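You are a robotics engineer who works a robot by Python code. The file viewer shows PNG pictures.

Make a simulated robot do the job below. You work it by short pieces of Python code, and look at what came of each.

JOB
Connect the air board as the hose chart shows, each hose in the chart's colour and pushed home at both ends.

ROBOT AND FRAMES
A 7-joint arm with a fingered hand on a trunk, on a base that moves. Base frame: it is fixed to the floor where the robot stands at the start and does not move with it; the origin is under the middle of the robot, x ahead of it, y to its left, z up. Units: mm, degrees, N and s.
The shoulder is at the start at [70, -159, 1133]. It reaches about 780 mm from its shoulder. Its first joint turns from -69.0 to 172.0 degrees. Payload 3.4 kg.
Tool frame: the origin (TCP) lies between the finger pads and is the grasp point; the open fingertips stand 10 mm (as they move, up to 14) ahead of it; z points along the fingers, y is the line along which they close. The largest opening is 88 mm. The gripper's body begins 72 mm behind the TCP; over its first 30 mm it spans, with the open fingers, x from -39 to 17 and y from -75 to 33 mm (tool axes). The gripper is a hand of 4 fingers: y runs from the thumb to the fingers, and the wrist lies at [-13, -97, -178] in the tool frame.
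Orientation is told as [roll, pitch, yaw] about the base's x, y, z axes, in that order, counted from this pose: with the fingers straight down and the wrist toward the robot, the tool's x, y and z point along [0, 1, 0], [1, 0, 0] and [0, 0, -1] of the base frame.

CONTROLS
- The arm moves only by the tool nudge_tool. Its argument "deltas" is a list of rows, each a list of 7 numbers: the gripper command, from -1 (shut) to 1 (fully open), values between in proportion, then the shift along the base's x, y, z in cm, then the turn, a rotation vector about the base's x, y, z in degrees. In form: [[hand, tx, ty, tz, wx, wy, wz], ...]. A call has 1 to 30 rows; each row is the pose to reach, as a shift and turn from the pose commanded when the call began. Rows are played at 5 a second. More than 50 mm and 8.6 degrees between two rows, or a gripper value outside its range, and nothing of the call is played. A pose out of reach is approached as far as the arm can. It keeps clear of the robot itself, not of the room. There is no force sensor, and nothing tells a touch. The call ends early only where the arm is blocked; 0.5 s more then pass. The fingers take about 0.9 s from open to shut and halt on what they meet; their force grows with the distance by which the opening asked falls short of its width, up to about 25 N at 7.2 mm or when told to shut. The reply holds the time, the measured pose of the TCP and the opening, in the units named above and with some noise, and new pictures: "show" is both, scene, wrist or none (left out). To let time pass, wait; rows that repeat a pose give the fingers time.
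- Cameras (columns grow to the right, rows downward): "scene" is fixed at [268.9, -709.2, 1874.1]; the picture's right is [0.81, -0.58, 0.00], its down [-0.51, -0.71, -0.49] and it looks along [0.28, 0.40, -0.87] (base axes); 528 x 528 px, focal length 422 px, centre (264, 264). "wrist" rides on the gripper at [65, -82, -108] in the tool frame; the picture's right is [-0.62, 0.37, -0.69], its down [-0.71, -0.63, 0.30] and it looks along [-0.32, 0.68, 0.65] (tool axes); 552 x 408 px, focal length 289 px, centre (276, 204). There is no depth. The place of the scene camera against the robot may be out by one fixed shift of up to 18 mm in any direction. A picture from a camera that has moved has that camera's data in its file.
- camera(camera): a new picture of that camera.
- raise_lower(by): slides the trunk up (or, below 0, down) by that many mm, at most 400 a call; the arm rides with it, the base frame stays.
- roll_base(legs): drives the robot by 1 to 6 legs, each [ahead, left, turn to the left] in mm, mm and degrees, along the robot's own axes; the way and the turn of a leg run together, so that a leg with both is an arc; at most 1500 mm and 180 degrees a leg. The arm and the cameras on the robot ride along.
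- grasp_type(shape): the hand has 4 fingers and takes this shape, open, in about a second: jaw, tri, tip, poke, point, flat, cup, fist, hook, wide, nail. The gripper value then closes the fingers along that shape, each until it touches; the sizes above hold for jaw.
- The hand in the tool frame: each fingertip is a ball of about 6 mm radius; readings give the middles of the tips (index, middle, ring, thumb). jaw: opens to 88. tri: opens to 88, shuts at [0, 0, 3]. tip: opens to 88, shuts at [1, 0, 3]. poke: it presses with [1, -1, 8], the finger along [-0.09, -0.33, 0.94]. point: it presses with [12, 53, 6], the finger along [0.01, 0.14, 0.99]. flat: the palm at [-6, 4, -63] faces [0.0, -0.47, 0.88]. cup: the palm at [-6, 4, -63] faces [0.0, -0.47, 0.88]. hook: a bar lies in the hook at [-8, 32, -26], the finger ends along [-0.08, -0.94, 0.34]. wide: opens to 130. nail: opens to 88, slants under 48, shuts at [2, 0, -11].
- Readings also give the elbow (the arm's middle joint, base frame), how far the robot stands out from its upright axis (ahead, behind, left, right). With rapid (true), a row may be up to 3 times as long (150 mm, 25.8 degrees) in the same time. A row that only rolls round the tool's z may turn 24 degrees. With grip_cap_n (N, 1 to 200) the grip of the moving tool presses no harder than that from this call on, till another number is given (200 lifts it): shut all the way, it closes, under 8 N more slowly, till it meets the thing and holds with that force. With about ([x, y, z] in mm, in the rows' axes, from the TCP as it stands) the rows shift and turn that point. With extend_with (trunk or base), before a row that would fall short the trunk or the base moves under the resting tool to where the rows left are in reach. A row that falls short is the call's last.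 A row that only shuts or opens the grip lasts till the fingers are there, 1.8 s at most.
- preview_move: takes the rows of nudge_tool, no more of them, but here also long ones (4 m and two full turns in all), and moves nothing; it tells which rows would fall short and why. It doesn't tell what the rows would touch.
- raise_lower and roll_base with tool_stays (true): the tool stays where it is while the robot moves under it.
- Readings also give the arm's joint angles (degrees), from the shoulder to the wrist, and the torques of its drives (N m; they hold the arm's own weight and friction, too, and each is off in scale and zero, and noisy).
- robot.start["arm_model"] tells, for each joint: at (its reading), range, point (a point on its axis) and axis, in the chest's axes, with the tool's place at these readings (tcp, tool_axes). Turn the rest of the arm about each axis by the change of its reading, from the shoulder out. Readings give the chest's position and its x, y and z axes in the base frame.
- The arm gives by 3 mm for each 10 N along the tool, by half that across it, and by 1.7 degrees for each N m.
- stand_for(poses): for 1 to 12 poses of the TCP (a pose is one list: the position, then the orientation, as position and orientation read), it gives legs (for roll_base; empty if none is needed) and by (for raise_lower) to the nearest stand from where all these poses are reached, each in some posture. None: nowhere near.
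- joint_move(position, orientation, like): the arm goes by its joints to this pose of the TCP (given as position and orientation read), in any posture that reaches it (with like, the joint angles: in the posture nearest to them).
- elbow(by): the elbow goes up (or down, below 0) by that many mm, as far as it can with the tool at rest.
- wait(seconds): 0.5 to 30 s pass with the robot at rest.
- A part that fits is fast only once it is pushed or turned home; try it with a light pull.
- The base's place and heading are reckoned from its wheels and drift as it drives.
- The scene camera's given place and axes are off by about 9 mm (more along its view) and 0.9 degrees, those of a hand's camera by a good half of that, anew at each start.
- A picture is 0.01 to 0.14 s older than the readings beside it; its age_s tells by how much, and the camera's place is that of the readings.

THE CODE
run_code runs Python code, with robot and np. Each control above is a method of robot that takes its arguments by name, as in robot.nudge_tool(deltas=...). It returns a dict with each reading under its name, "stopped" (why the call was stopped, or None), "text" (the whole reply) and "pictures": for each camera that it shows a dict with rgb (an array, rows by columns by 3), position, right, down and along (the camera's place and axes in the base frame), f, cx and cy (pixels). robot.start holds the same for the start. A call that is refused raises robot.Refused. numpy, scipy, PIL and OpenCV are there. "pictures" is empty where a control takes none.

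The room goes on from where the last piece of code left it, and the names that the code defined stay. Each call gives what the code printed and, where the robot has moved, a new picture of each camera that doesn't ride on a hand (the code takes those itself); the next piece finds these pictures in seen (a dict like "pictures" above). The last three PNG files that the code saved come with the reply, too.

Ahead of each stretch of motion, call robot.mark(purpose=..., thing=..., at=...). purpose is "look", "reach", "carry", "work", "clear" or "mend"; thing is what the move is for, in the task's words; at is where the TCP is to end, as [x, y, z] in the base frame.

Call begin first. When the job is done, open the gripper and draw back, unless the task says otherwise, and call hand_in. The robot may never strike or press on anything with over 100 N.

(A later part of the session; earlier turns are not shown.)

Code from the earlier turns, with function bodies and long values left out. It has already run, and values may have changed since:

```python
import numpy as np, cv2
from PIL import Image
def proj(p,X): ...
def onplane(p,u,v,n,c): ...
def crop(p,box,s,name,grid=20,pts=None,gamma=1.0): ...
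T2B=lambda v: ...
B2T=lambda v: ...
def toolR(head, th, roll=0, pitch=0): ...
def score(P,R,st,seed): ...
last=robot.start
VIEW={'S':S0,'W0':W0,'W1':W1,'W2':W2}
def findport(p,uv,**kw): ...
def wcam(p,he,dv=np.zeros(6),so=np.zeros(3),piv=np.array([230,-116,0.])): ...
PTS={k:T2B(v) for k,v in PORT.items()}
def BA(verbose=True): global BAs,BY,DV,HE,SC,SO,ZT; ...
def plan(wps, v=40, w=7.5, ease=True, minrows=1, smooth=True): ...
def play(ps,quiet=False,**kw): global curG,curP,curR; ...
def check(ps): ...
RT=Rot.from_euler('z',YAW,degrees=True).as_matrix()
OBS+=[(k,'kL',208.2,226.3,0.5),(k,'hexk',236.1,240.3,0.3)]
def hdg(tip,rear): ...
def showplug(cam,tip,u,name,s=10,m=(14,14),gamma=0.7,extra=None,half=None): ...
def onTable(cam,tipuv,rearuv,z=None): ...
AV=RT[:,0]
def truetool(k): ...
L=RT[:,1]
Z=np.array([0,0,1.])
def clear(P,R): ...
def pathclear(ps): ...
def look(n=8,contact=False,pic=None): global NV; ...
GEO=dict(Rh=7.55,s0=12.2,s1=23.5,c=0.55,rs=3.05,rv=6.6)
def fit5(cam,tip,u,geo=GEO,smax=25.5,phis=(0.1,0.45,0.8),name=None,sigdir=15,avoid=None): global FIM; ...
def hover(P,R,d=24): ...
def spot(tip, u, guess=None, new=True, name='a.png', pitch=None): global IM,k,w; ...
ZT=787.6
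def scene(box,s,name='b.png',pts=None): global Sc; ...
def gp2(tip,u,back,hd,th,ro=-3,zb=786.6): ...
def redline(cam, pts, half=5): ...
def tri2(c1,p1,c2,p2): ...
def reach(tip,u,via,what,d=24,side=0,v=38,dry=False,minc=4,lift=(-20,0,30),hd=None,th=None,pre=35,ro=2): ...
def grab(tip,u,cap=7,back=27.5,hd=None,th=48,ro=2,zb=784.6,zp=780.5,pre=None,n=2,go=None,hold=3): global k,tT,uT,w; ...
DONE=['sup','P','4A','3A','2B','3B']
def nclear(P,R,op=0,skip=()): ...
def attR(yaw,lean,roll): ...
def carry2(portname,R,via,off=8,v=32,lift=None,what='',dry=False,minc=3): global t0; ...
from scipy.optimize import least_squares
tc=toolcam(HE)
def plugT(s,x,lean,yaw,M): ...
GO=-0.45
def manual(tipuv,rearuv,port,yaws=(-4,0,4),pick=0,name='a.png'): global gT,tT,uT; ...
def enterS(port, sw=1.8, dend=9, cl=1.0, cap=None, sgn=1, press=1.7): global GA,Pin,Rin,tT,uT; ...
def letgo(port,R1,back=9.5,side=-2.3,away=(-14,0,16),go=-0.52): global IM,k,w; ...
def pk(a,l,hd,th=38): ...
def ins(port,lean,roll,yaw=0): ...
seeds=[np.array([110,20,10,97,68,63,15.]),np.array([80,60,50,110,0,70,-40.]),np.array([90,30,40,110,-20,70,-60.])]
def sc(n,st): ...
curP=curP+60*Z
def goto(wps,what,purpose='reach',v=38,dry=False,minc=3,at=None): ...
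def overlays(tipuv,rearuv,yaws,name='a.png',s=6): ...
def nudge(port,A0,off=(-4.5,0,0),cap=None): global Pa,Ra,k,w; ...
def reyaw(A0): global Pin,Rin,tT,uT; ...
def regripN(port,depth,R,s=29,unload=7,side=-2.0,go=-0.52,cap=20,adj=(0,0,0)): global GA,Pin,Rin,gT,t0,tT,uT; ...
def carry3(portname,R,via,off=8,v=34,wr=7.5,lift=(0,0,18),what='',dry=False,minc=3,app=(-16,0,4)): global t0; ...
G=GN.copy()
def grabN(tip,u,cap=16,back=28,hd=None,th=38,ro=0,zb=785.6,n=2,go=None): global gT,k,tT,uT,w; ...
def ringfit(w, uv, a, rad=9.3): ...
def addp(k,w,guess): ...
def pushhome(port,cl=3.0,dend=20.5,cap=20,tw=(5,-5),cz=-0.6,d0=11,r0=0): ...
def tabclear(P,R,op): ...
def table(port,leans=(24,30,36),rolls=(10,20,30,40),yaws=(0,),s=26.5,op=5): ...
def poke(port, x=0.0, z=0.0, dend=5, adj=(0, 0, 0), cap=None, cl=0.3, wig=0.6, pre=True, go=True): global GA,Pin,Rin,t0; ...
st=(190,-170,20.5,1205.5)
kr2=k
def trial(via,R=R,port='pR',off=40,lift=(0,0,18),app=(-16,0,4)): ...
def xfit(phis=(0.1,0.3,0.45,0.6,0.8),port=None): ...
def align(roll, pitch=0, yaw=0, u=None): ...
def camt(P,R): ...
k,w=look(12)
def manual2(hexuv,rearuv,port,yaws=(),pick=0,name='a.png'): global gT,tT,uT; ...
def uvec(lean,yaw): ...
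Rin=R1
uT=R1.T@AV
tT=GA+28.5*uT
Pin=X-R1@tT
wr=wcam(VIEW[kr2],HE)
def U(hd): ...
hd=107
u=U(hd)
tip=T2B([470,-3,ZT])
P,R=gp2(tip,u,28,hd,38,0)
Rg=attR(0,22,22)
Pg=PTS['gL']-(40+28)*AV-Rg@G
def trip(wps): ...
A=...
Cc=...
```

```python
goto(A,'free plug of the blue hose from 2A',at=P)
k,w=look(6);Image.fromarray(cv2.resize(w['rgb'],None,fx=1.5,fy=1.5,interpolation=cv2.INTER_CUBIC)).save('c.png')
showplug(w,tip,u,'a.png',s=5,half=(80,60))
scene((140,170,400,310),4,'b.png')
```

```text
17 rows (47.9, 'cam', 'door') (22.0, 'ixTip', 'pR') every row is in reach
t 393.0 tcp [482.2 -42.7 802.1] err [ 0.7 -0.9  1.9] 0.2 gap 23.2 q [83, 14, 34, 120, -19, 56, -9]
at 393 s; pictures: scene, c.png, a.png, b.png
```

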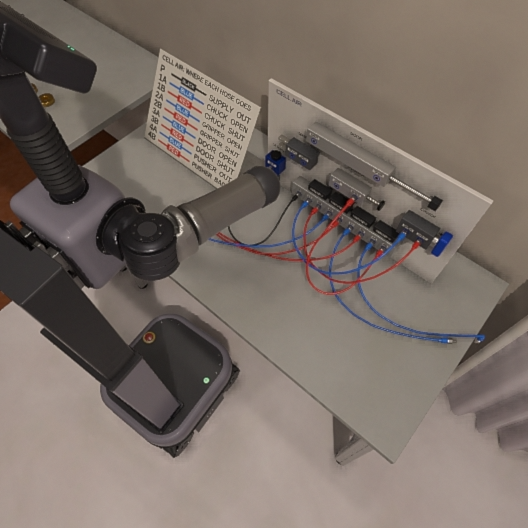

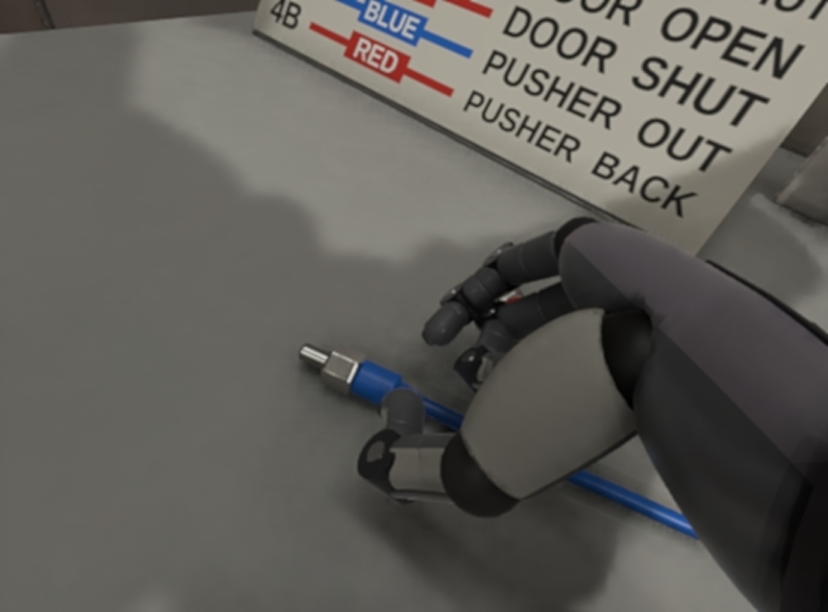

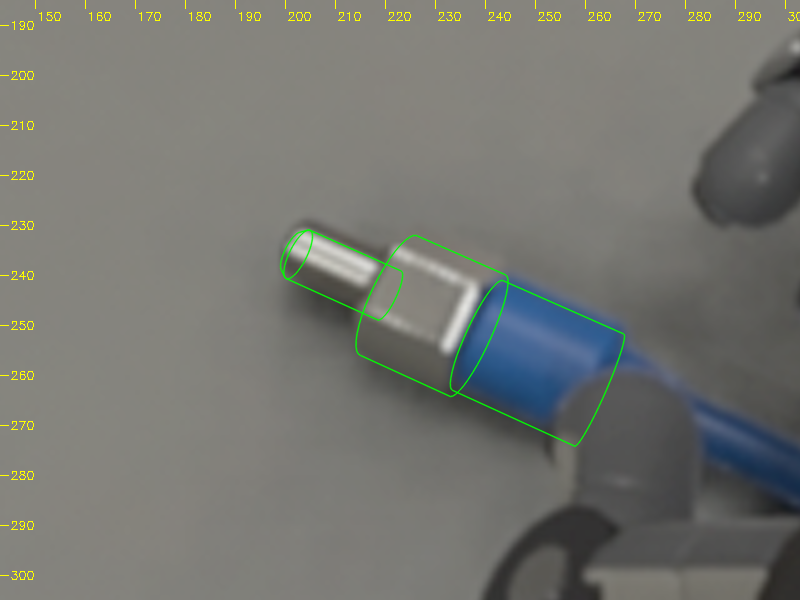

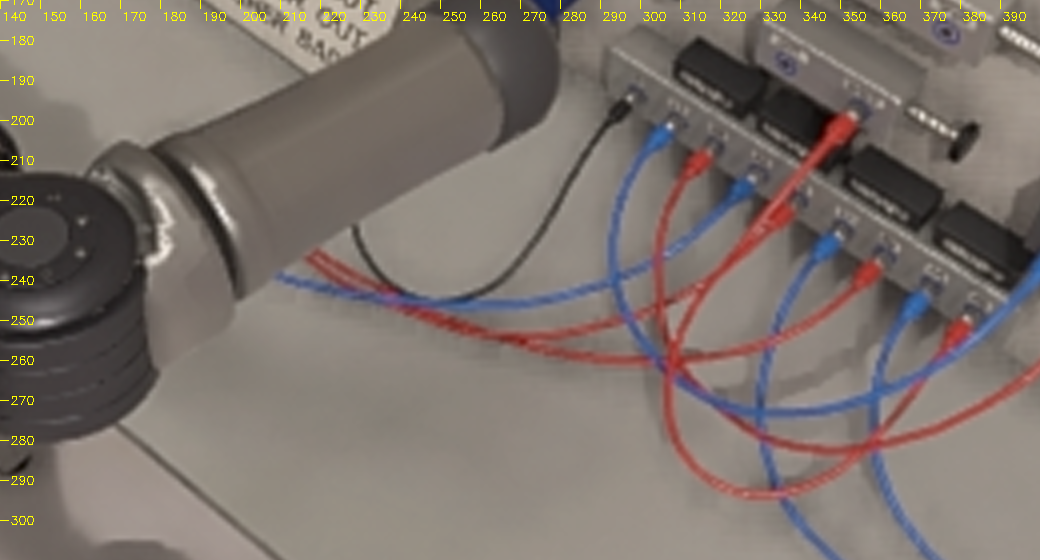

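```python
tip,u=spot(tip,u,new=False,name='b.png')
if grabN(tip,u,cap=18,back=28.5):
    via=[([520,-70,850],toolR(85,42,0)),([610,-170,935],toolR(45,38,8)),([680,-240,985],attR(12,28,18))]
    carry3('gL',attR(0,24,22),via,off=40,what='free plug of the blue hose from 2A')
    k,w=look(8);Image.fromarray(cv2.resize(w['rgb'],None,fx=1.8,fy=1.8,interpolation=cv2.INTER_CUBIC)).save('c.png')
    Pa,Ra=truetool(k);showplug(w,Pa+Ra@tT,Ra@uT,'a.png',s=9,half=(56,48),gamma=0.6)
    print({p:proj(w,PTS[p]).round(1) for p in ('gL','gR','dL','pL')},last['fingertips'],B2T(last['elbow']))
```

```text
plug [470.4  -2.1 787.6] hd 107.1 moved [0.4 0.9 0. ] fit 0.2 pitch -0.6
defl [ 0.6 -0.2  2.1] [  2.6   7.4 -10.7] [  1.3 -12.2 -11.7]
17 rows (72.0, 'thenar', 'gripper') (61.9, 'thTip', 'gripper') every row is in reach
t 400.0 tcp [ 727.5 -258.   975.6] err [ 0.5 -0.5 -0.4] 0.1 gap 5.8 q [102, 44, 68, 108, 70, 84, -6]
held
{'gL': array([159.1, 172.1]), 'gR': array([204.6, 118.2]), 'dL': array([ 249.7, -166.5]), 'pL': array([298.9,  13.7])} [[2.7, 7.3, -9.7], [-6.9, -1.8, -49.3], [-21.0, -3.7, -54.9], [1.7, -13.0, -12.2]] [ 506.79839657 -475.23177002 1232.7       ]
at 400 s; pictures: scene, b.png, c.png, a.png
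```

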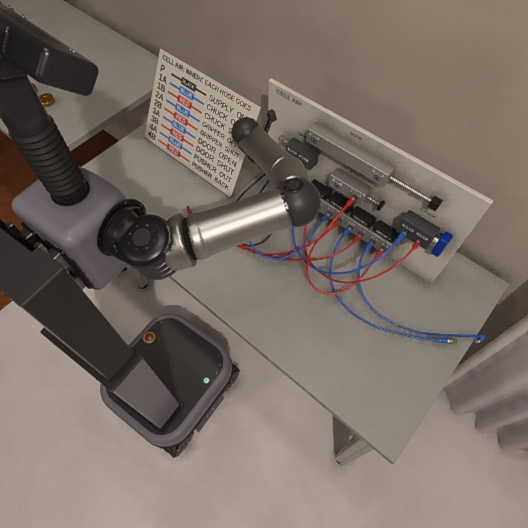

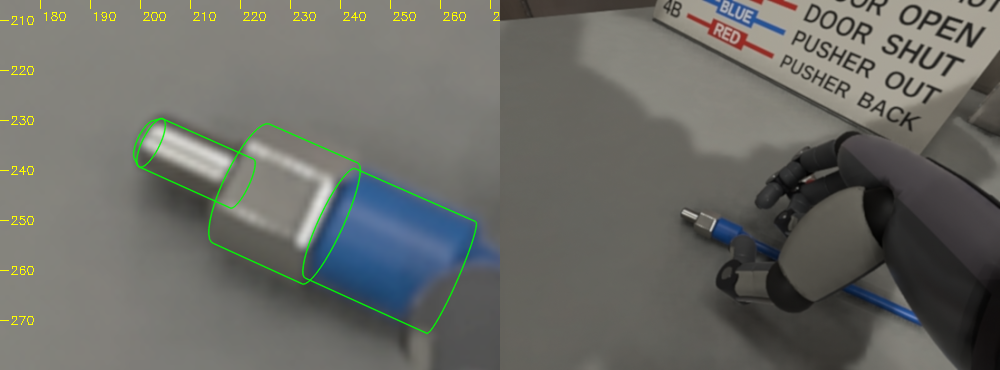

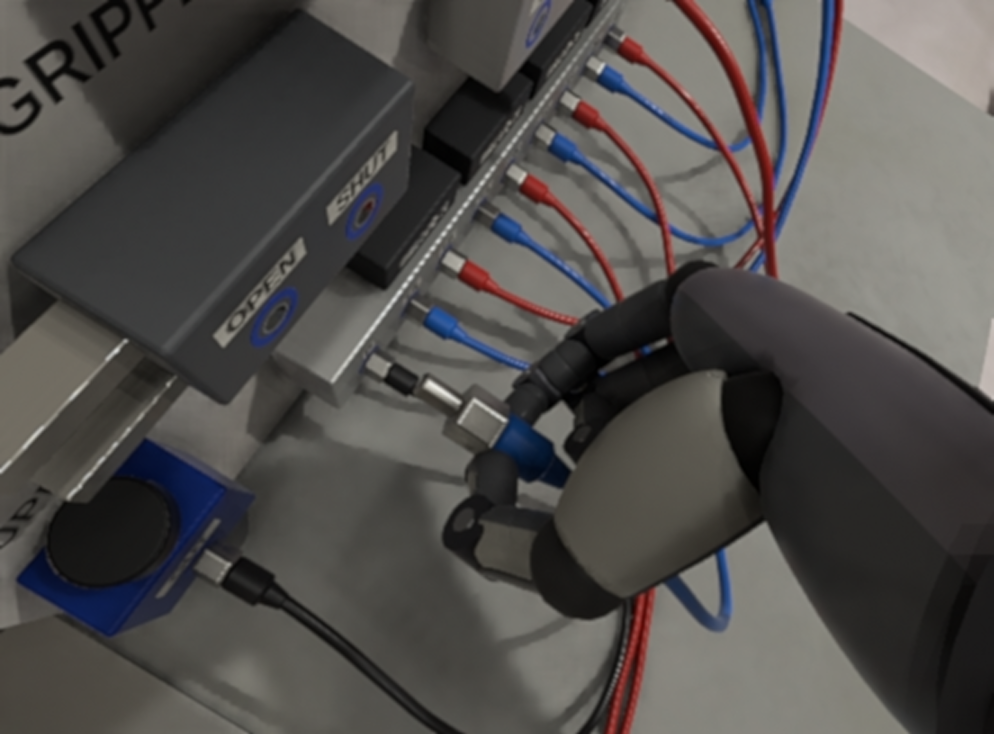

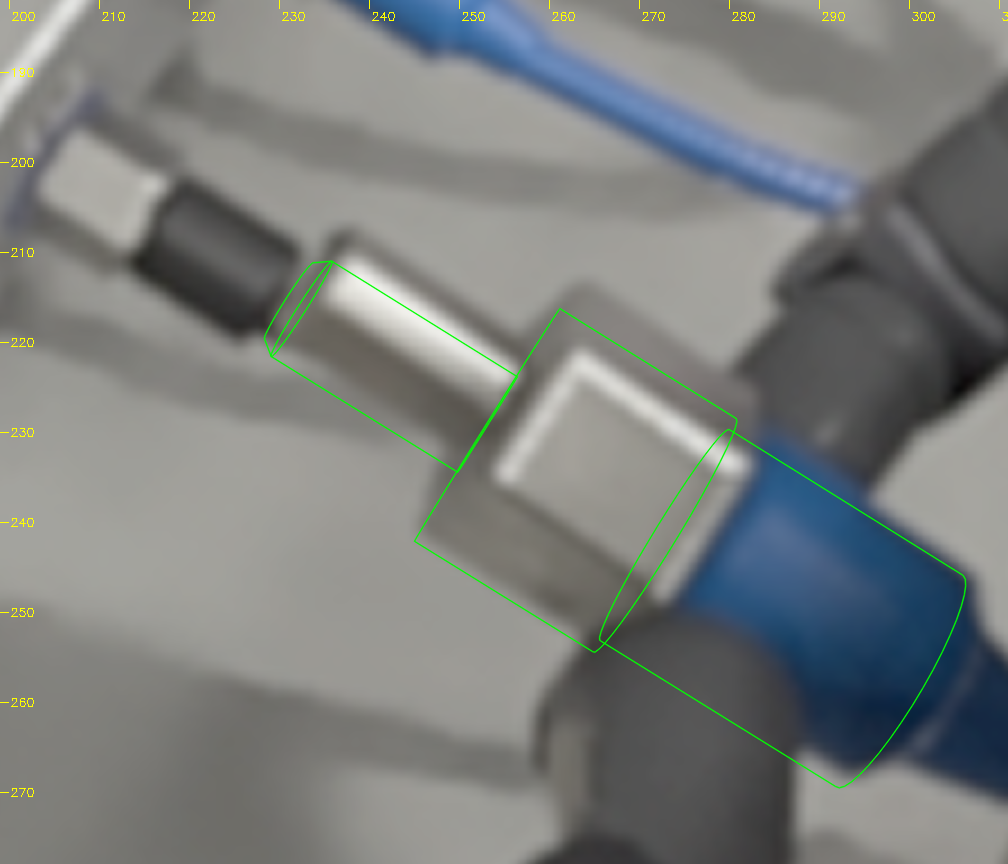

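```python
for p,uv in {'gL':(152.3,176.7),'gR':(202,117)}.items():
    print(p,ringfit(w,np.array(uv),792.5),findport(w,np.array(uv,float),a=792.5,rmax=9.5))
addp(k,w,{'gL':(152.3,176.7),'gR':(202,117),'pL':proj(w,PTS['pL'])})
print([(o[0],o[1],np.round(o[2:4],1).tolist(),o[4]) for o in OBS if o[1] in('gR','gL')])
crop(w,(110,80,230,210),7,'b.png',gamma=0.6,grid=10,pts=[proj(w,PTS['gL']),proj(w,PTS['gR'])])
manual(np.array([233.3,212.8]),np.array([299.5,255.5]),'gL',yaws=(-4,0,4),pick=1)
xfit(phis=(0.1,0.5,0.9),port='gL')
```

```text
gL (array([152.98697264, 176.38881555]), np.float64(0.9392340533002231)) (array([153.14217326, 176.4548431 ]), np.float64(0.08805815875530243))
gR (array([202.67891787, 117.75424042]), np.float64(0.9034662742729284)) (array([202.86620102, 117.95047898]), np.float64(0.09153743833303452))
gL [-5.9  4.3] 0.09; gR [-1.7 -0.2] 0.09; pL [ 0.3 -0.2] 0.37; {'gL': [793.4, -257.0, 986.8], 'gR': [793.1, -297.1, 986.8], 'pL': [792.8, -411.7, 975.9]} [-0.09 -0.42  0.02 -0.02  0.   -0.01]
[('S', 'gL', [292.6, 156.7], 0.5), ('S', 'gR', [303.4, 163.1], 0.25), ('W2', 'gR', [502.8, 35.5], 0.2), ('W188', 'gL', [153.1, 176.5], 0.25), ('W188', 'gR', [202.9, 118.0], 0.25)]
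yaw -4 s,x,lean [28.4  2.5 27.9] [-0.9 -0.3  0.7  0.6] tip-port [-40.4  -5.5  -0.4] [ 1.   -0.04 -0.09]
yaw 0 s,x,lean [28.3  2.4 22.2] [-1.  -0.5  0.8  0.9] tip-port [-40.6  -4.7   2.8] [ 1.   -0.01  0.03]
yaw 4 s,x,lean [28.4  2.4 16.6] [-0.6 -0.4  0.5  0.7] tip-port [-41.   -3.9   6.1] [0.99 0.02 0.15]
yaw 1 s,x,lean [28.3  2.4 20.8] [-0.9 -0.5  0.7  0.9] tip-port [-40.7  -4.5   3.7] [ 1.   -0.    0.06]
0.1 0.38 [-40.6  -4.6   4.1] [ 0.996 -0.012  0.083] yaw 1.1 lean 19.4 [ 0.09  0.06 -0.73 -1.2   0.56]
0.5 0.4 [-40.6  -4.8   3.4] [ 0.998 -0.03   0.049] yaw -0.6 lean 20.8 [ 0.02  0.16 -1.22  0.99  0.57]
0.9 0.38 [-40.6  -4.8   3.5] [ 0.998 -0.029  0.051] yaw -0.5 lean 20.7 [ 0.05  0.15 -1.2   0.82  0.57]
at 400 s; pictures: b.png, a.png
```

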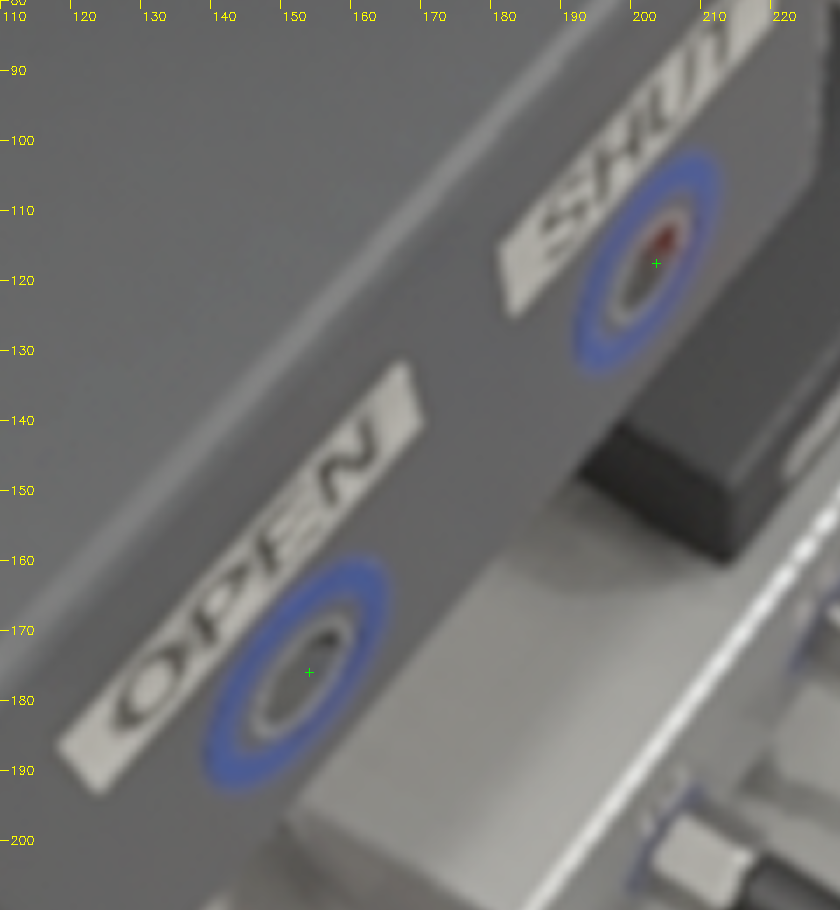

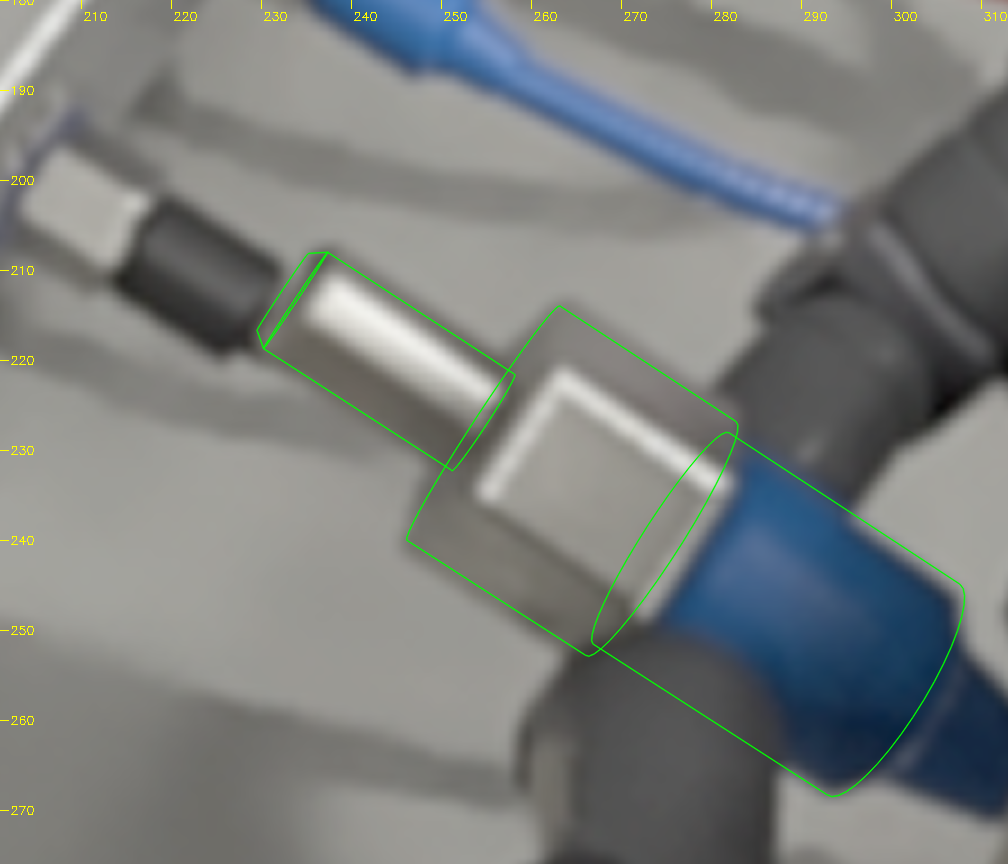

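```python
manual(np.array([233.8,213.2]),np.array([300.2,256]),'gL',yaws=(),pick=0)
def near(port,roll,pitch=0,off=(-5,0,0),cap=None,what='',yaw=0):
    global k,w,Pa,Ra
    Pa,Ra=truetool(k);X=PTS[port];Rn=align(roll,pitch,yaw);Pn=X+T2B(off)-Rn@tT-(Pa-curP)
    ps=plan([(Pn,Rn,-1)],v=15,w=6);Ph=Pn+(12.5-off[0])*AV
    print(len(ps),pathclear(ps),min(nclear(p,r) for p,r,g in ps),'home',clear(Ph,Rn),nclear(Ph,Rn),camt(Ph,Rn));assert pathclear(ps)[0]>2
    robot.mark(purpose='carry',thing=what,at=[float(x) for x in Pn])
    play(ps,**({} if cap is None else {'grip_cap_n':cap}))
    k,w=look(10);Pa,Ra=truetool(k);print(last['fingertips'][0],last['fingertips'][3],B2T(Pa+Ra@tT-X).round(1),B2T(Ra@uT).round(2),'cam',B2T(w['position']).round(1),'port px',proj(w,X).round(1))
    showplug(w,Pa+Ra@tT,Ra@uT,'a.png',s=9,half=(56,48),gamma=0.6,extra=[proj(w,X)])
    c=proj(w,X);crop(w,(int(c[0]-30),int(c[1]-32),int(c[0]+46),int(c[1]+38)),12,'b.png',gamma=0.55,grid=5)
near('gL',22,1,off=(-6,0,0),what='free plug of the blue hose from 2A')
```

```text
yaw 0 s,x,lean [27.9  2.4 22.2] [-0.9 -0.5  0.7  0.8] tip-port [-40.9  -4.7   2.8] [ 1.   -0.01  0.03]
4 (36.8, 'cam', 'board') (27.0, 'thTip', 'gripper') home (18.3, 'cam', 'board') (8.5, 'thTip', 'gripper') [ 798. -220. 1129.]
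t 401.3 tcp [ 761.3 -254.   973.8] err [-0.4 -1.1  0.2] 0.3 gap 5.8 q [101, 39, 69, 98, 72, 82, -12]
[2.7, 7.3, -9.7] [1.7, -13.0, -12.2] [-6.4  0.3  0.5] [ 1.   -0.01  0.01] cam [ 777.9 -221.5 1120.4] port px [221.7 205.4]
at 401 s; pictures: scene, a.png, b.png
```

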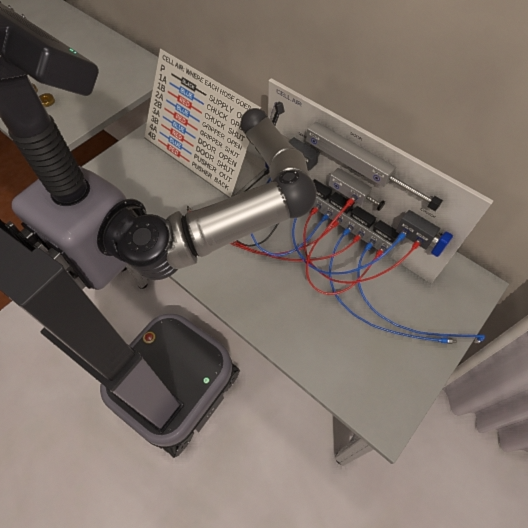

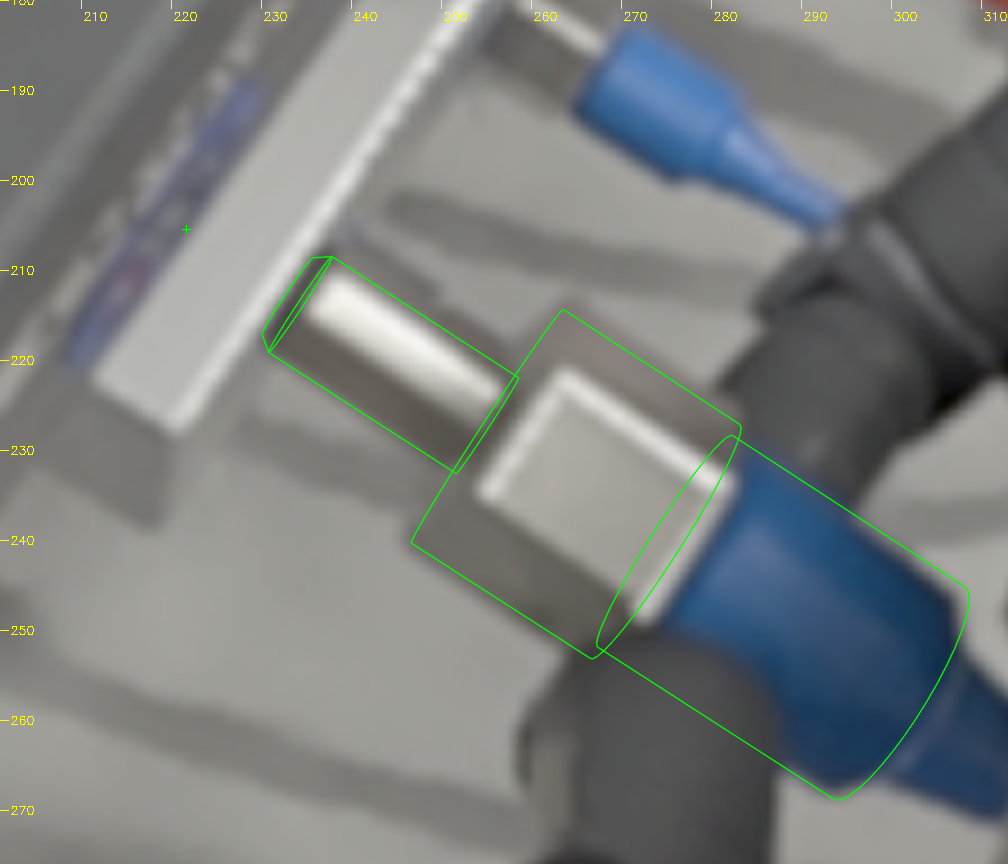

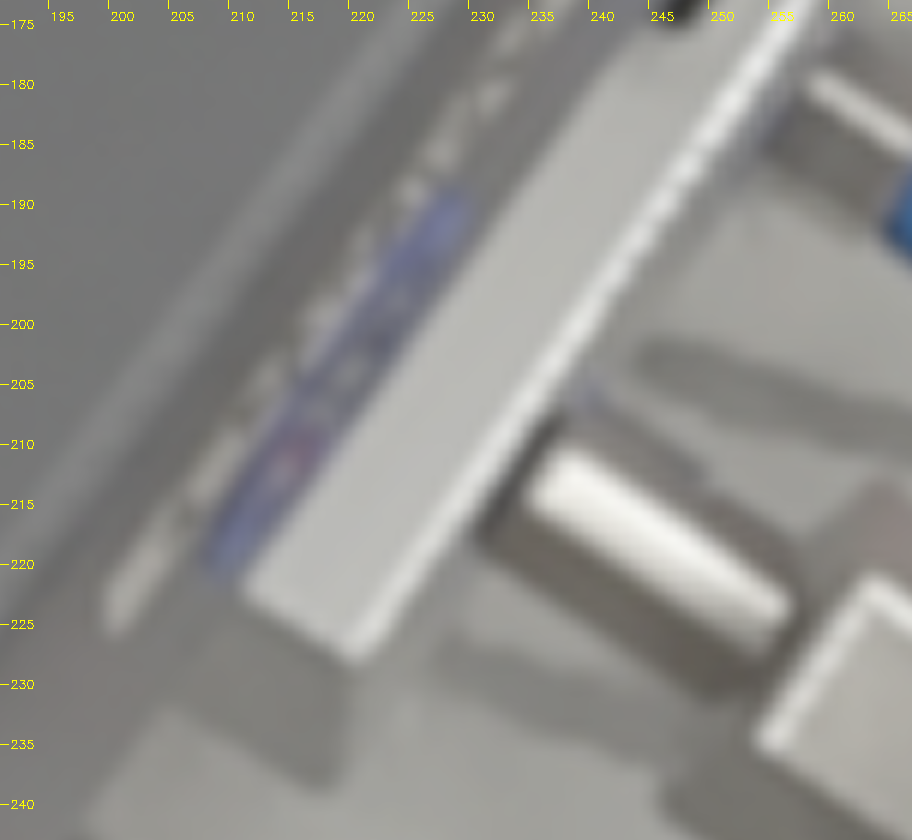

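```python
wp=wcam(VIEW['W188'],HE,np.zeros(6));wn=wcam(VIEW[k],HE,np.zeros(6))
for p,uv0,uv in (('gL',(153.05,176.4),(219,205.1)),('gR',(202.8,117.85),proj(w,PTS['gR'])+[-2.4,-0.5])):
    for a in (793.5,794.5):
        q,e=ringfit(wn,np.array(uv),a);print(p,a,q.round(2),round(e,2))
    try: print(findport(wn,np.array(uv,float),a=794,rmax=9.5))
    except Exception as ex: print(ex)
    def res(X): return np.r_[proj(wp,T2B(X))-uv0,proj(wn,T2B(X))-q]
    o=least_squares(res,B2T(PTS[p]));print(p,o.x.round(2),res(o.x).round(2),B2T(PTS[p]).round(2))
crop(w,(190,120,290,235),8,'b.png',gamma=0.55,grid=10,pts=[proj(w,PTS['gL']),proj(w,PTS['gR'])])
print({p:(proj(wn,PTS[p])).round(1) for p in ('P','1A','1B','sup','pL')})
Image.fromarray(cv2.resize(w['rgb'],None,fx=1.8,fy=1.8,interpolation=cv2.INTER_CUBIC)).save('c.png')
```

```text
gL 793.5 [219.42 204.98] 0.68
gL 794.5 [219.4  204.86] 0.68
(array([219.06587637, 205.40404224]), np.float64(0.28711703419685364))
gL [ 794.73 -257.24  984.09] [ 0.07 -0.15 -0.07  0.15] [ 793.37 -256.97  986.84]
gR 793.5 [262.44 144.2 ] 0.61
gR 794.5 [262.47 144.02] 0.59
(array([262.75424864, 144.261862  ]), np.float64(0.3034837543964386))
gR [ 794.44 -298.17  984.01] [-0.04  0.08  0.04 -0.08] [ 793.1  -297.14  986.85]
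{'P': array([237.1, 212.4]), '1A': array([258. , 181.1]), '1B': array([275.8, 154.7]), 'sup': array([158. , 325.1]), 'pL': array([344.2,  33.1])}
at 401 s; pictures: b.png, c.png
```

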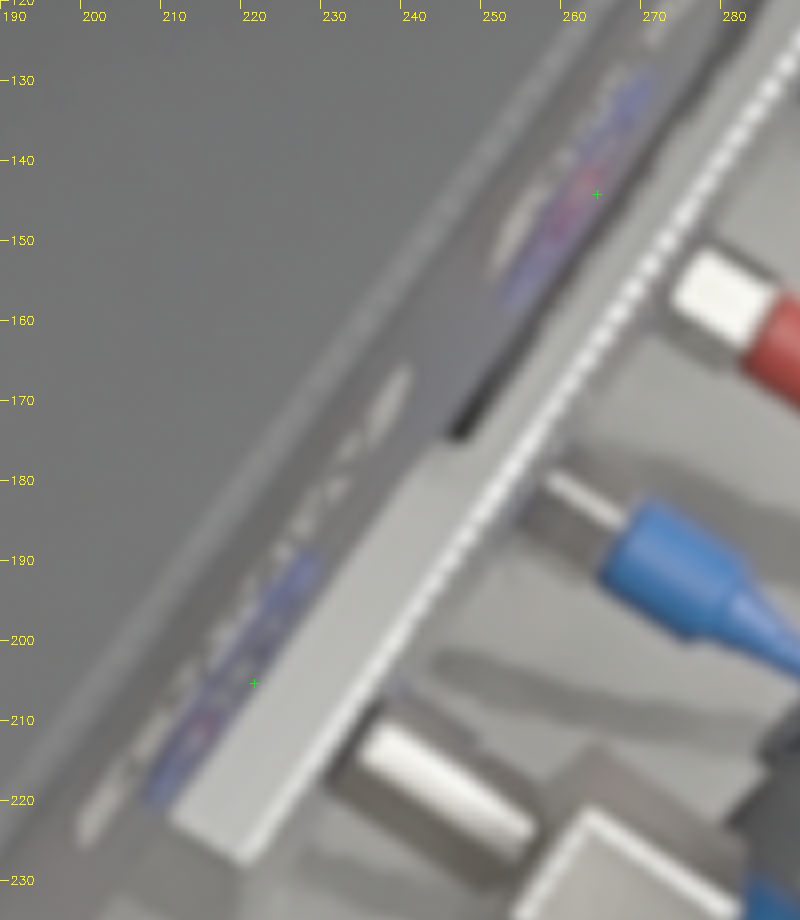

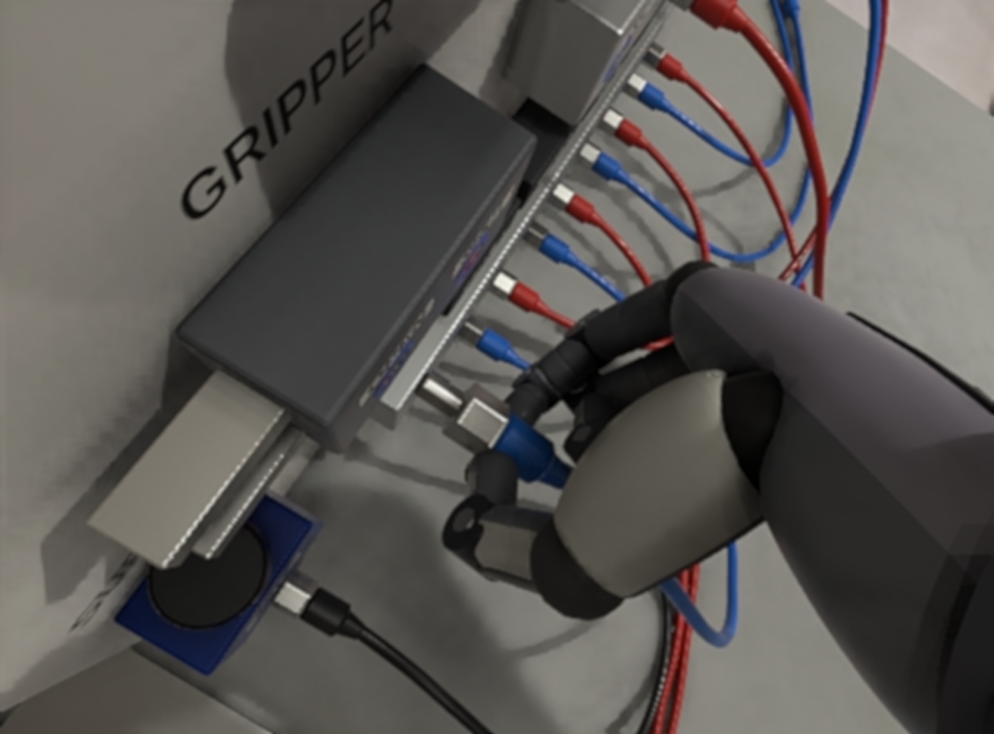

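```python
from scipy.ndimage import gaussian_filter
def ringscale(w,X,ri=6.3,ro=8.9,free=False,mask=None):
    q=proj(w,[X+11.5*(np.cos(t)*L+np.sin(t)*Z) for t in np.linspace(0,6.3,30)]);x0,y0=(q.min(0)-3).astype(int);x1,y1=(q.max(0)+4).astype(int)
    x0=max(x0,0);y0=max(y0,0);im=w['rgb'][y0:y1,x0:x1].astype(float);h_,w_=im.shape[:2]
    lin=(im/255)**2.2;b=lin[...,2]-lin[...,0]*(np.median(lin[...,2])/np.median(lin[...,0]));b=np.clip(b,-0.01,None)
    ss=4;uu,vv=np.meshgrid(x0+(np.arange(w_*ss)+.5)/ss,y0+(np.arange(h_*ss)+.5)/ss)
    D=((uu-w['cx'])/w['f'])[...,None]*w['right']+((vv-w['cy'])/w['f'])[...,None]*w['down']+w['along']
    t=((X-w['position'])@AV)/(D@AV);Q=w['position']+t[...,None]*D-X;Y=Q@L;Zz=Q@Z
    def model(z):
        r=np.hypot(Y-z[0],Zz-z[1])/z[2];i_=z[4] if free else ri
        m=1/(1+np.exp(np.clip((r-ro)/0.12,-50,50)))/(1+np.exp(np.clip((i_-r)/0.12,-50,50)))
        return gaussian_filter(m.reshape(h_,ss,w_,ss).mean((1,3)),abs(z[3]))
    def res(z):
        m=model(z);A=np.c_[m.ravel(),np.ones(m.size)];c=np.linalg.lstsq(A,b.ravel(),rcond=None)[0];return (A@c-b.ravel())/b.std()
    o=least_squares(res,[0.01,0.01,1,1.0]+([ri] if free else []),diff_step=None,x_scale=[1,1,.05,.3]+([1] if free else []))
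    C=X+o.x[0]*L+o.x[1]*Z
    return o.x,np.sqrt(np.mean(res(o.x)**2)),C
def W0(kk): return wcam(VIEW[kk],HE,np.zeros(6))
print([ (o[0],o[1]) for o in OBS if o[1] in ('cL','cR','pL','pR','sup','dR')])
for kk,p in [('W177','pL'),('W177','pR'),('W188','gL'),('W188','gR'),('W189','gL'),('W189','gR')]+[(o[0],o[1]) for o in OBS if o[1] in ('cL','pL') and o[0]!='S'][-5:]:
    try:
        ww=W0(kk);z,e,C=ringscale(ww,PTS[p],free=True);z2,e2,C2=ringscale(ww,PTS[p]);print(kk,p,z.round(3),round(e,2),'| fixed',z2.round(3),'dist',round(np.linalg.norm(C-ww['position'])),B2T(C).round(1))
    except Exception as ex: print(kk,p,ex)
```

```text
[('S', 'sup'), ('S', 'dR'), ('S', 'pL'), ('S', 'pR'), ('S', 'cL'), ('S', 'cR'), ('W0', 'cL'), ('W0', 'cR'), ('W1', 'pL'), ('W1', 'pR'), ('W1', 'dR'), ('W1', 'cL'), ('W1', 'cR'), ('W2', 'sup'), ('W3', 'sup'), ('W8', 'sup'), ('W14', 'sup'), ('W22', 'sup'), ('W23', 'sup'), ('W161', 'cR'), ('W161', 'cL'), ('W165', 'cL'), ('W177', 'pR'), ('W177', 'pL'), ('W186', 'pL'), ('W186', 'dR')]
W177 pL [-0.088  0.027  1.02   1.449  6.446] 0.13 | fixed [-0.091  0.026  1.028  1.293] dist 103 [ 792.8 -411.7  976. ]
W177 pR [-0.252  0.102  1.028  1.474  6.235] 0.16 | fixed [-0.251  0.102  1.024  1.492] dist 149 [ 792.4 -472.   976. ]
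W188 gL [0.627 0.811 1.    0.968 6.62 ] 0.16 | fixed [0.625 0.811 1.019 0.858] dist 148 [ 793.4 -256.3  987.7]
W188 gR [0.841 0.878 1.021 1.161 6.358] 0.18 | fixed [0.841 0.878 1.025 1.147] dist 161 [ 793.1 -296.3  987.7]
W189 gL [2.545 8.195 0.97  1.11  5.955] 0.33 | fixed [2.541 8.171 0.955 1.136] dist 130 [ 793.4 -254.4  995. ]
W189 gR [5.246 7.997 0.984 1.146 6.215] 0.45 | fixed [5.239 7.984 0.979 1.154] dist 145 [ 793.1 -291.9  994.8]
W1 cL [1.044 1.415 1.104 0.787 4.751] 0.12 | fixed [1.055 1.443 1.007 1.06 ] dist 436 [ 790.9 -630.9  969.5]
W161 cL [-1.381 -1.517  1.031  1.283  6.477] 0.1 | fixed [-1.384 -1.518  1.041  1.136] dist 127 [ 790.9 -633.3  966.6]
W165 cL [0.595 0.782 0.997 1.061 6.617] 0.13 | fixed [0.591 0.784 1.015 0.98 ] dist 130 [ 790.9 -631.4  968.9]
W177 pL [-0.088  0.027  1.02   1.449  6.446] 0.13 | fixed [-0.091  0.026  1.028  1.293] dist 103 [ 792.8 -411.7  976. ]
W186 pL [0.016 0.852 1.015 1.437 6.368] 0.19 | fixed [0.015 0.851 1.019 1.4  ] dist 116 [ 792.8 -411.6  976.8]
at 401 s; pictures: none, as the robot has not moved
```

```python
xfit(phis=(0.5,),port='gL')
Xn=onplane(W0(k),219.3,205.1,[0,0,1],986.6);adj=B2T(Xn)-B2T(PTS['gL']);print(adj.round(2))
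manual(np.array([233.8,213.2]),np.array([300.2,256]),'gL',yaws=(),pick=0)
poke('gL',x=0,adj=adj,dend=5,wig=0.7,cl=0.4)
```

```text
0.5 0.45 [-6.3  0.2  0.9] [ 0.999 -0.027  0.038] yaw -0.3 lean 20.7 [ 0.06  0.13 -1.17 -1.09  0.58]
[ 1.03  0.43 -0.24]
yaw 0 s,x,lean [27.9  2.4 22.2] [-0.9 -0.5  0.7  0.8] tip-port [-6.4  0.3  0.5] [ 1.   -0.01  0.01]
gap 7.4 m [-0.   -0.25 -0.97] shift [ 7.4  0.1 -0.7] clear (24.4, 'cam', 'board') (14.6, 'thTip', 'gripper')
defl [-4.5 -1.  -0.4] F [8.3 1.2 1.9] tips [ 2.7  7.3 -9.7] [  0.7 -11.  -12.6] sep 18.6 tip-port [ 1.8  0.5 -0.7]
clock 402.9
at 403 s; pictures: scene, c.png, a.png
```

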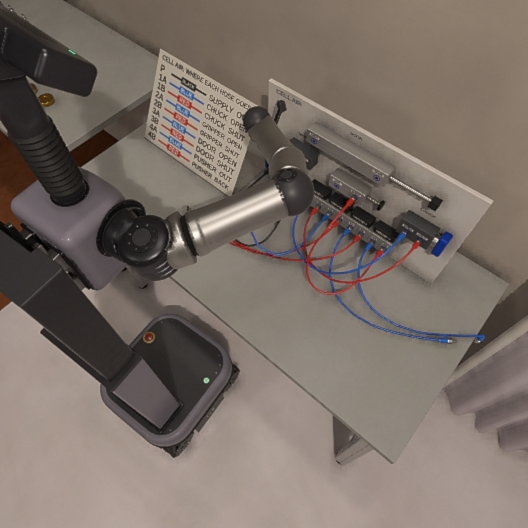

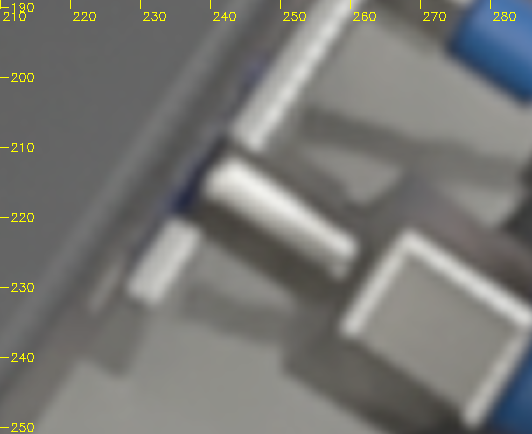

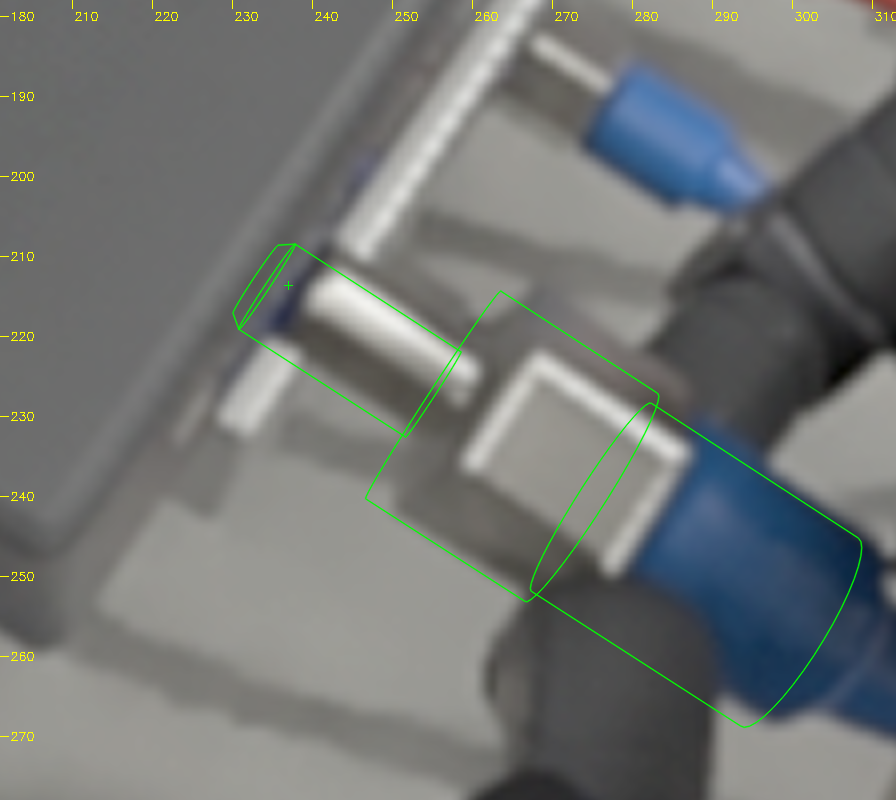

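```python
for kk in ['W%d'%i for i in range(168,int(k[1:])+1)]:
    f=np.array(VIEW[kk]['read']['fingertips']);print(kk,round(VIEW[kk]['read']['clock'],1),VIEW[kk]['contact'],f[0],f[3])
def scan(kk,tipuv,rearuv,yaw,ds=(-6,-4,-2,0,2,4,6),ph=0.5):
    f=np.array(VIEW[kk]['read']['fingertips']);M=(f[0]+f[3])/2+[0,.4,0];Pa,Ra=truetool(kk);ww=wcam(VIEW[kk],HE,DV.get(kk,np.zeros(6)))
    o=least_squares(lambda z:(lambda t,u:np.r_[proj(tc,t)-tipuv,proj(tc,t-38.6*u)-rearuv])(*plugT(*z,yaw,M)),[27,-1,20]);t,u=plugT(*o.x,yaw,M)
    t=Pa+Ra@t;u=Ra@u;v=t-18*u-ww['position'];v/=np.linalg.norm(v);th=Pa+Ra@(f[3]+[0,0,-3]);ix=Pa+Ra@(f[0]+[0,0,-3]);out=[]
    for d in ds:
        t2,u2,c,x=fit5(ww,t+d*v,u,GEO,sigdir=8,avoid=[(th,8),(th+Ra@[0,-3,-10],10),(ix,7)],phis=(ph,));ut=Ra.T@u2
        out.append((d,round(c,3),round(-np.degrees(np.arcsin(ut[1])),1)))
    print(kk,o.x.round(1),[tuple(float(a) for a in b) for b in out])
scan('W188',np.array([233.8,213.2]),np.array([300.2,256]),0,ph=0.57)
scan('W189',np.array([233.8,213.2]),np.array([300.2,256]),0,ph=0.57)
scan('W177',np.array([245.3,193.7]),np.array([295.3,257.8]),-6.5,ph=0.1)
scan('W171',np.array([229.9,218.7]),np.array([294.8,261.]),-3,ph=0.41)
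```

```text
W168 353.8 False [  3.8   8.3 -10.4] [  2.8 -12.9 -10.8]
W169 356.0 True [  3.8   8.3 -10.4] [  1.3 -12.4 -11.7]
W170 357.0 False [ 2.7  7.9 -8.8] [  2.6 -11.9 -12.5]
W171 357.0 False [ 2.7  7.9 -8.8] [  2.6 -11.9 -12.5]
W172 358.7 True [ 2.7  7.9 -8.8] [  2.5 -12.6 -12. ]
W173 360.2 True [ 2.7  7.9 -8.8] [  2.4 -12.1 -10.4]
W174 361.9 True [ 3.1  8.5 -8.5] [  0.8 -11.  -11.8]
W175 363.5 False [  2.6  16.6 -10.3] [  1.  -17.1 -11. ]
W176 368.1 False [ 2.2 18.  -9.3] [  1.  -18.5 -12.1]
W177 376.1 False [  2.1  10.6 -10.1] [  3.9  -9.9 -11.9]
W178 377.4 False [  2.   10.9 -10.5] [  3.3  -9.5 -12.5]
W179 379.1 True [  3.   11.2 -11.1] [  1.4  -8.6 -12.4]
W180 379.1 True [  3.   11.2 -11.1] [  1.4  -8.6 -12.4]
W181 380.1 False [  1.6  10.8 -11.3] [  2.4  -9.1 -12.5]
W182 382.2 True [  3.2  10.8 -11.7] [  0.4  -8.7 -12.6]
W183 383.8 True [  3.   11.1 -10. ] [  0.4  -7.9 -12.7]
W184 384.9 True [  1.4  10.5 -10.3] [  2.1  -9.  -11.6]
W185 386.6 True [  1.7  10.7 -11. ] [  0.6  -8.6 -12.3]
W186 388.2 False [  2.2  16.8 -11.2] [  1.9 -17.5 -10.7]
W187 393.0 False [  2.2  16.8 -11.2] [  2.3 -18.3 -10.6]
W188 400.0 False [ 2.7  7.3 -9.7] [  1.7 -13.  -12.2]
W189 401.3 False [ 2.7  7.3 -9.7] [  1.7 -13.  -12.2]
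W190 402.9 True [ 2.7  7.3 -9.7] [  0.7 -11.  -12.6]
W188 [27.9  2.4 22.2] [(-6.0, 0.398, 0.3), (-4.0, 0.393, 0.2), (-2.0, 0.367, 2.1), (0.0, 0.373, 1.7), (2.0, 0.389, -0.4), (4.0, 0.397, -0.5), (6.0, 0.386, 2.9)]
W189 [27.9  2.4 22.2] [(-6.0, 0.418, 3.0), (-4.0, 0.462, 0.6), (-2.0, 0.433, -0.4), (0.0, 0.443, -0.1), (2.0, 0.436, -0.4), (4.0, 0.436, -0.7), (6.0, 0.441, -0.5)]
W177 [28.6  0.7  2.3] [(-6.0, 0.252, -7.6), (-4.0, 0.242, -6.8), (-2.0, 0.23, -7.0), (0.0, 0.22, -6.6), (2.0, 0.221, -6.0), (4.0, 0.235, -5.8), (6.0, 0.26, -5.6)]
W171 [27.9 -4.3 26.1] [(-6.0, 0.367, -6.6), (-4.0, 0.354, -5.3), (-2.0, 0.322, -4.2), (0.0, 0.318, -3.6), (2.0, 0.32, -3.2), (4.0, 0.354, -3.4), (6.0, 0.356, -2.8)]
at 403 s; pictures: none, as the robot has not moved
```

```python
k,w=look(24,contact=True)
crop(w,(218,192,268,238),20,'a.png',gamma=0.5,grid=5)
crop(VIEW['W169'],(214,196,264,242),20,'b.png',gamma=0.5,grid=5)
print(last['clock'])
```

```text
402.9
at 403 s; pictures: a.png, b.png
```

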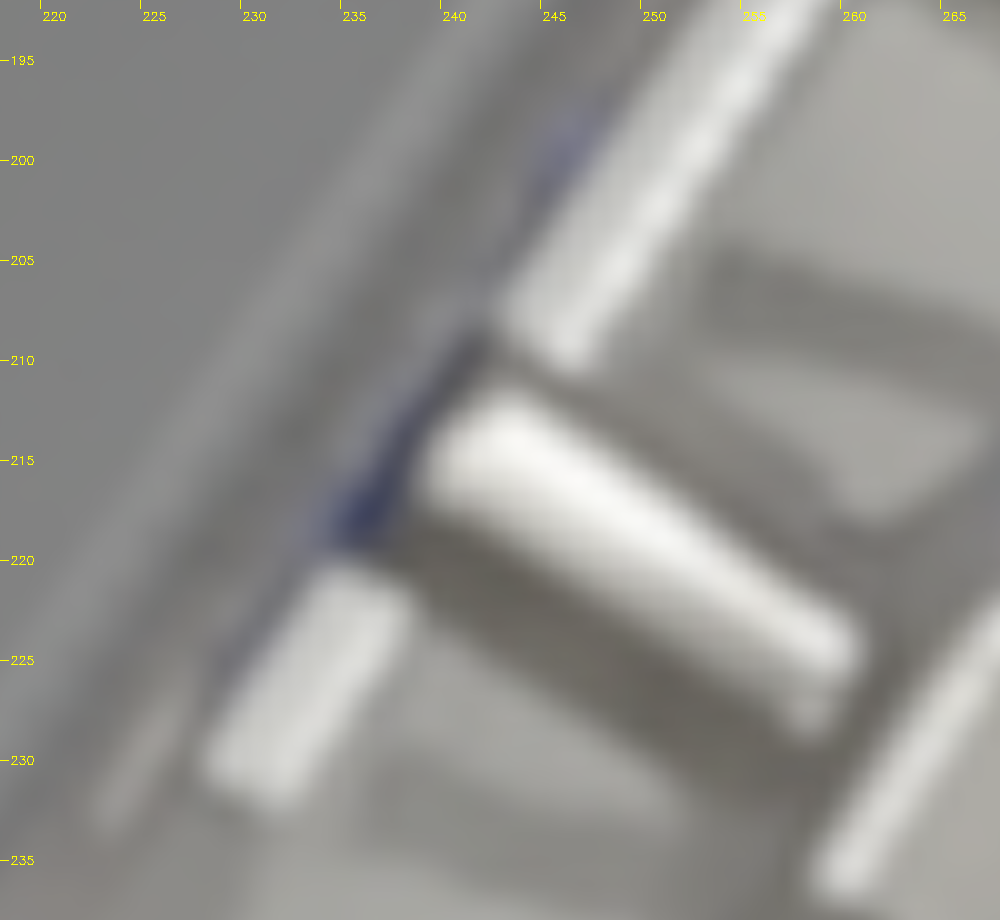

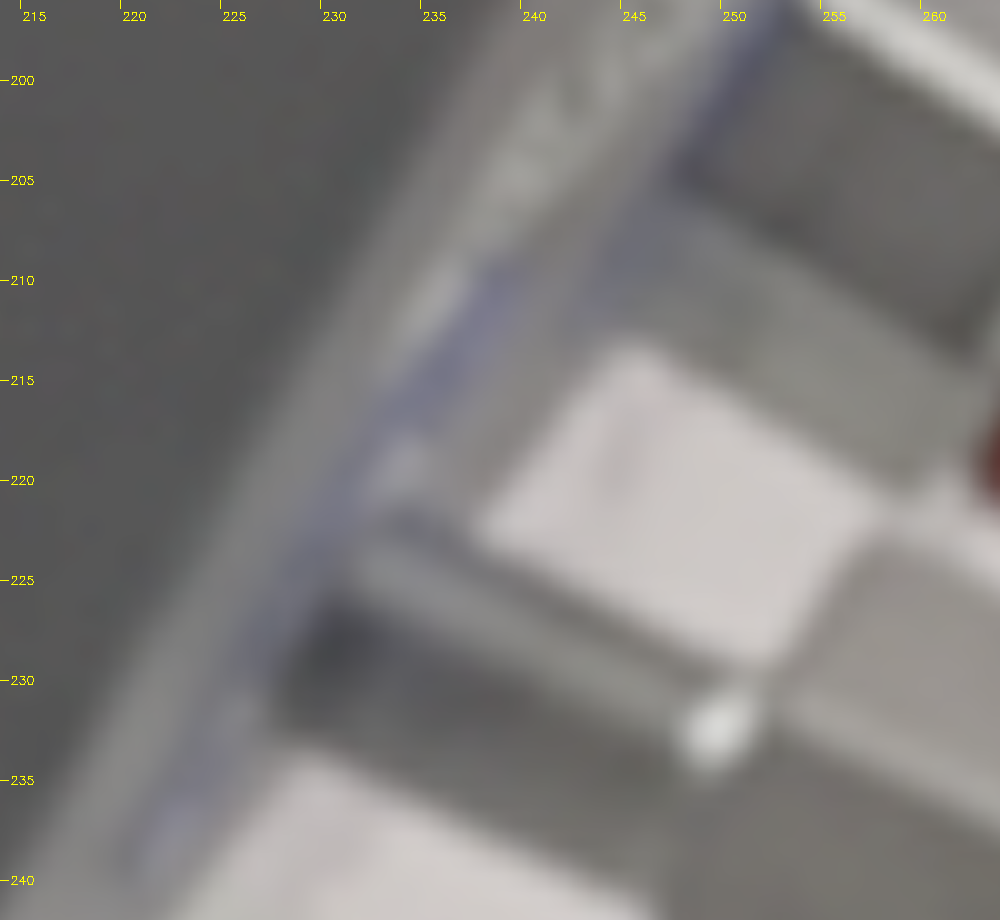

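```python
m=T2B([0,-0.25,-0.97])
robot.mark(purpose='mend',thing='blue plug at GRIPPER OPEN: ease off the rim',at=[float(x) for x in Pin-1.5*AV+2.5*m])
play([(Pin+0.5*AV,Rin,-1),(Pin-1.5*AV+2.5*m,Rin,-1)],quiet=True)
k,w=look(16);Pa,Ra=truetool(k);X=PTS['gL'];print(last['fingertips'][0],last['fingertips'][3],B2T(Pa+Ra@tT-X).round(1),B2T(Ra@uT).round(2),B2T(w['position']).round(1))
showplug(w,Pa+Ra@tT,Ra@uT,'a.png',s=9,half=(56,48),gamma=0.6,extra=[proj(w,X)])
crop(w,(210,188,275,242),15,'b.png',gamma=0.5,grid=5)
```

```text
[2.7, 7.3, -9.7] [3.5, -11.8, -11.8] [-0.2  0.  -2.4] [ 1.   -0.01  0.02] [ 784.  -221.7 1117.4]
at 404 s; pictures: scene, a.png, b.png
```

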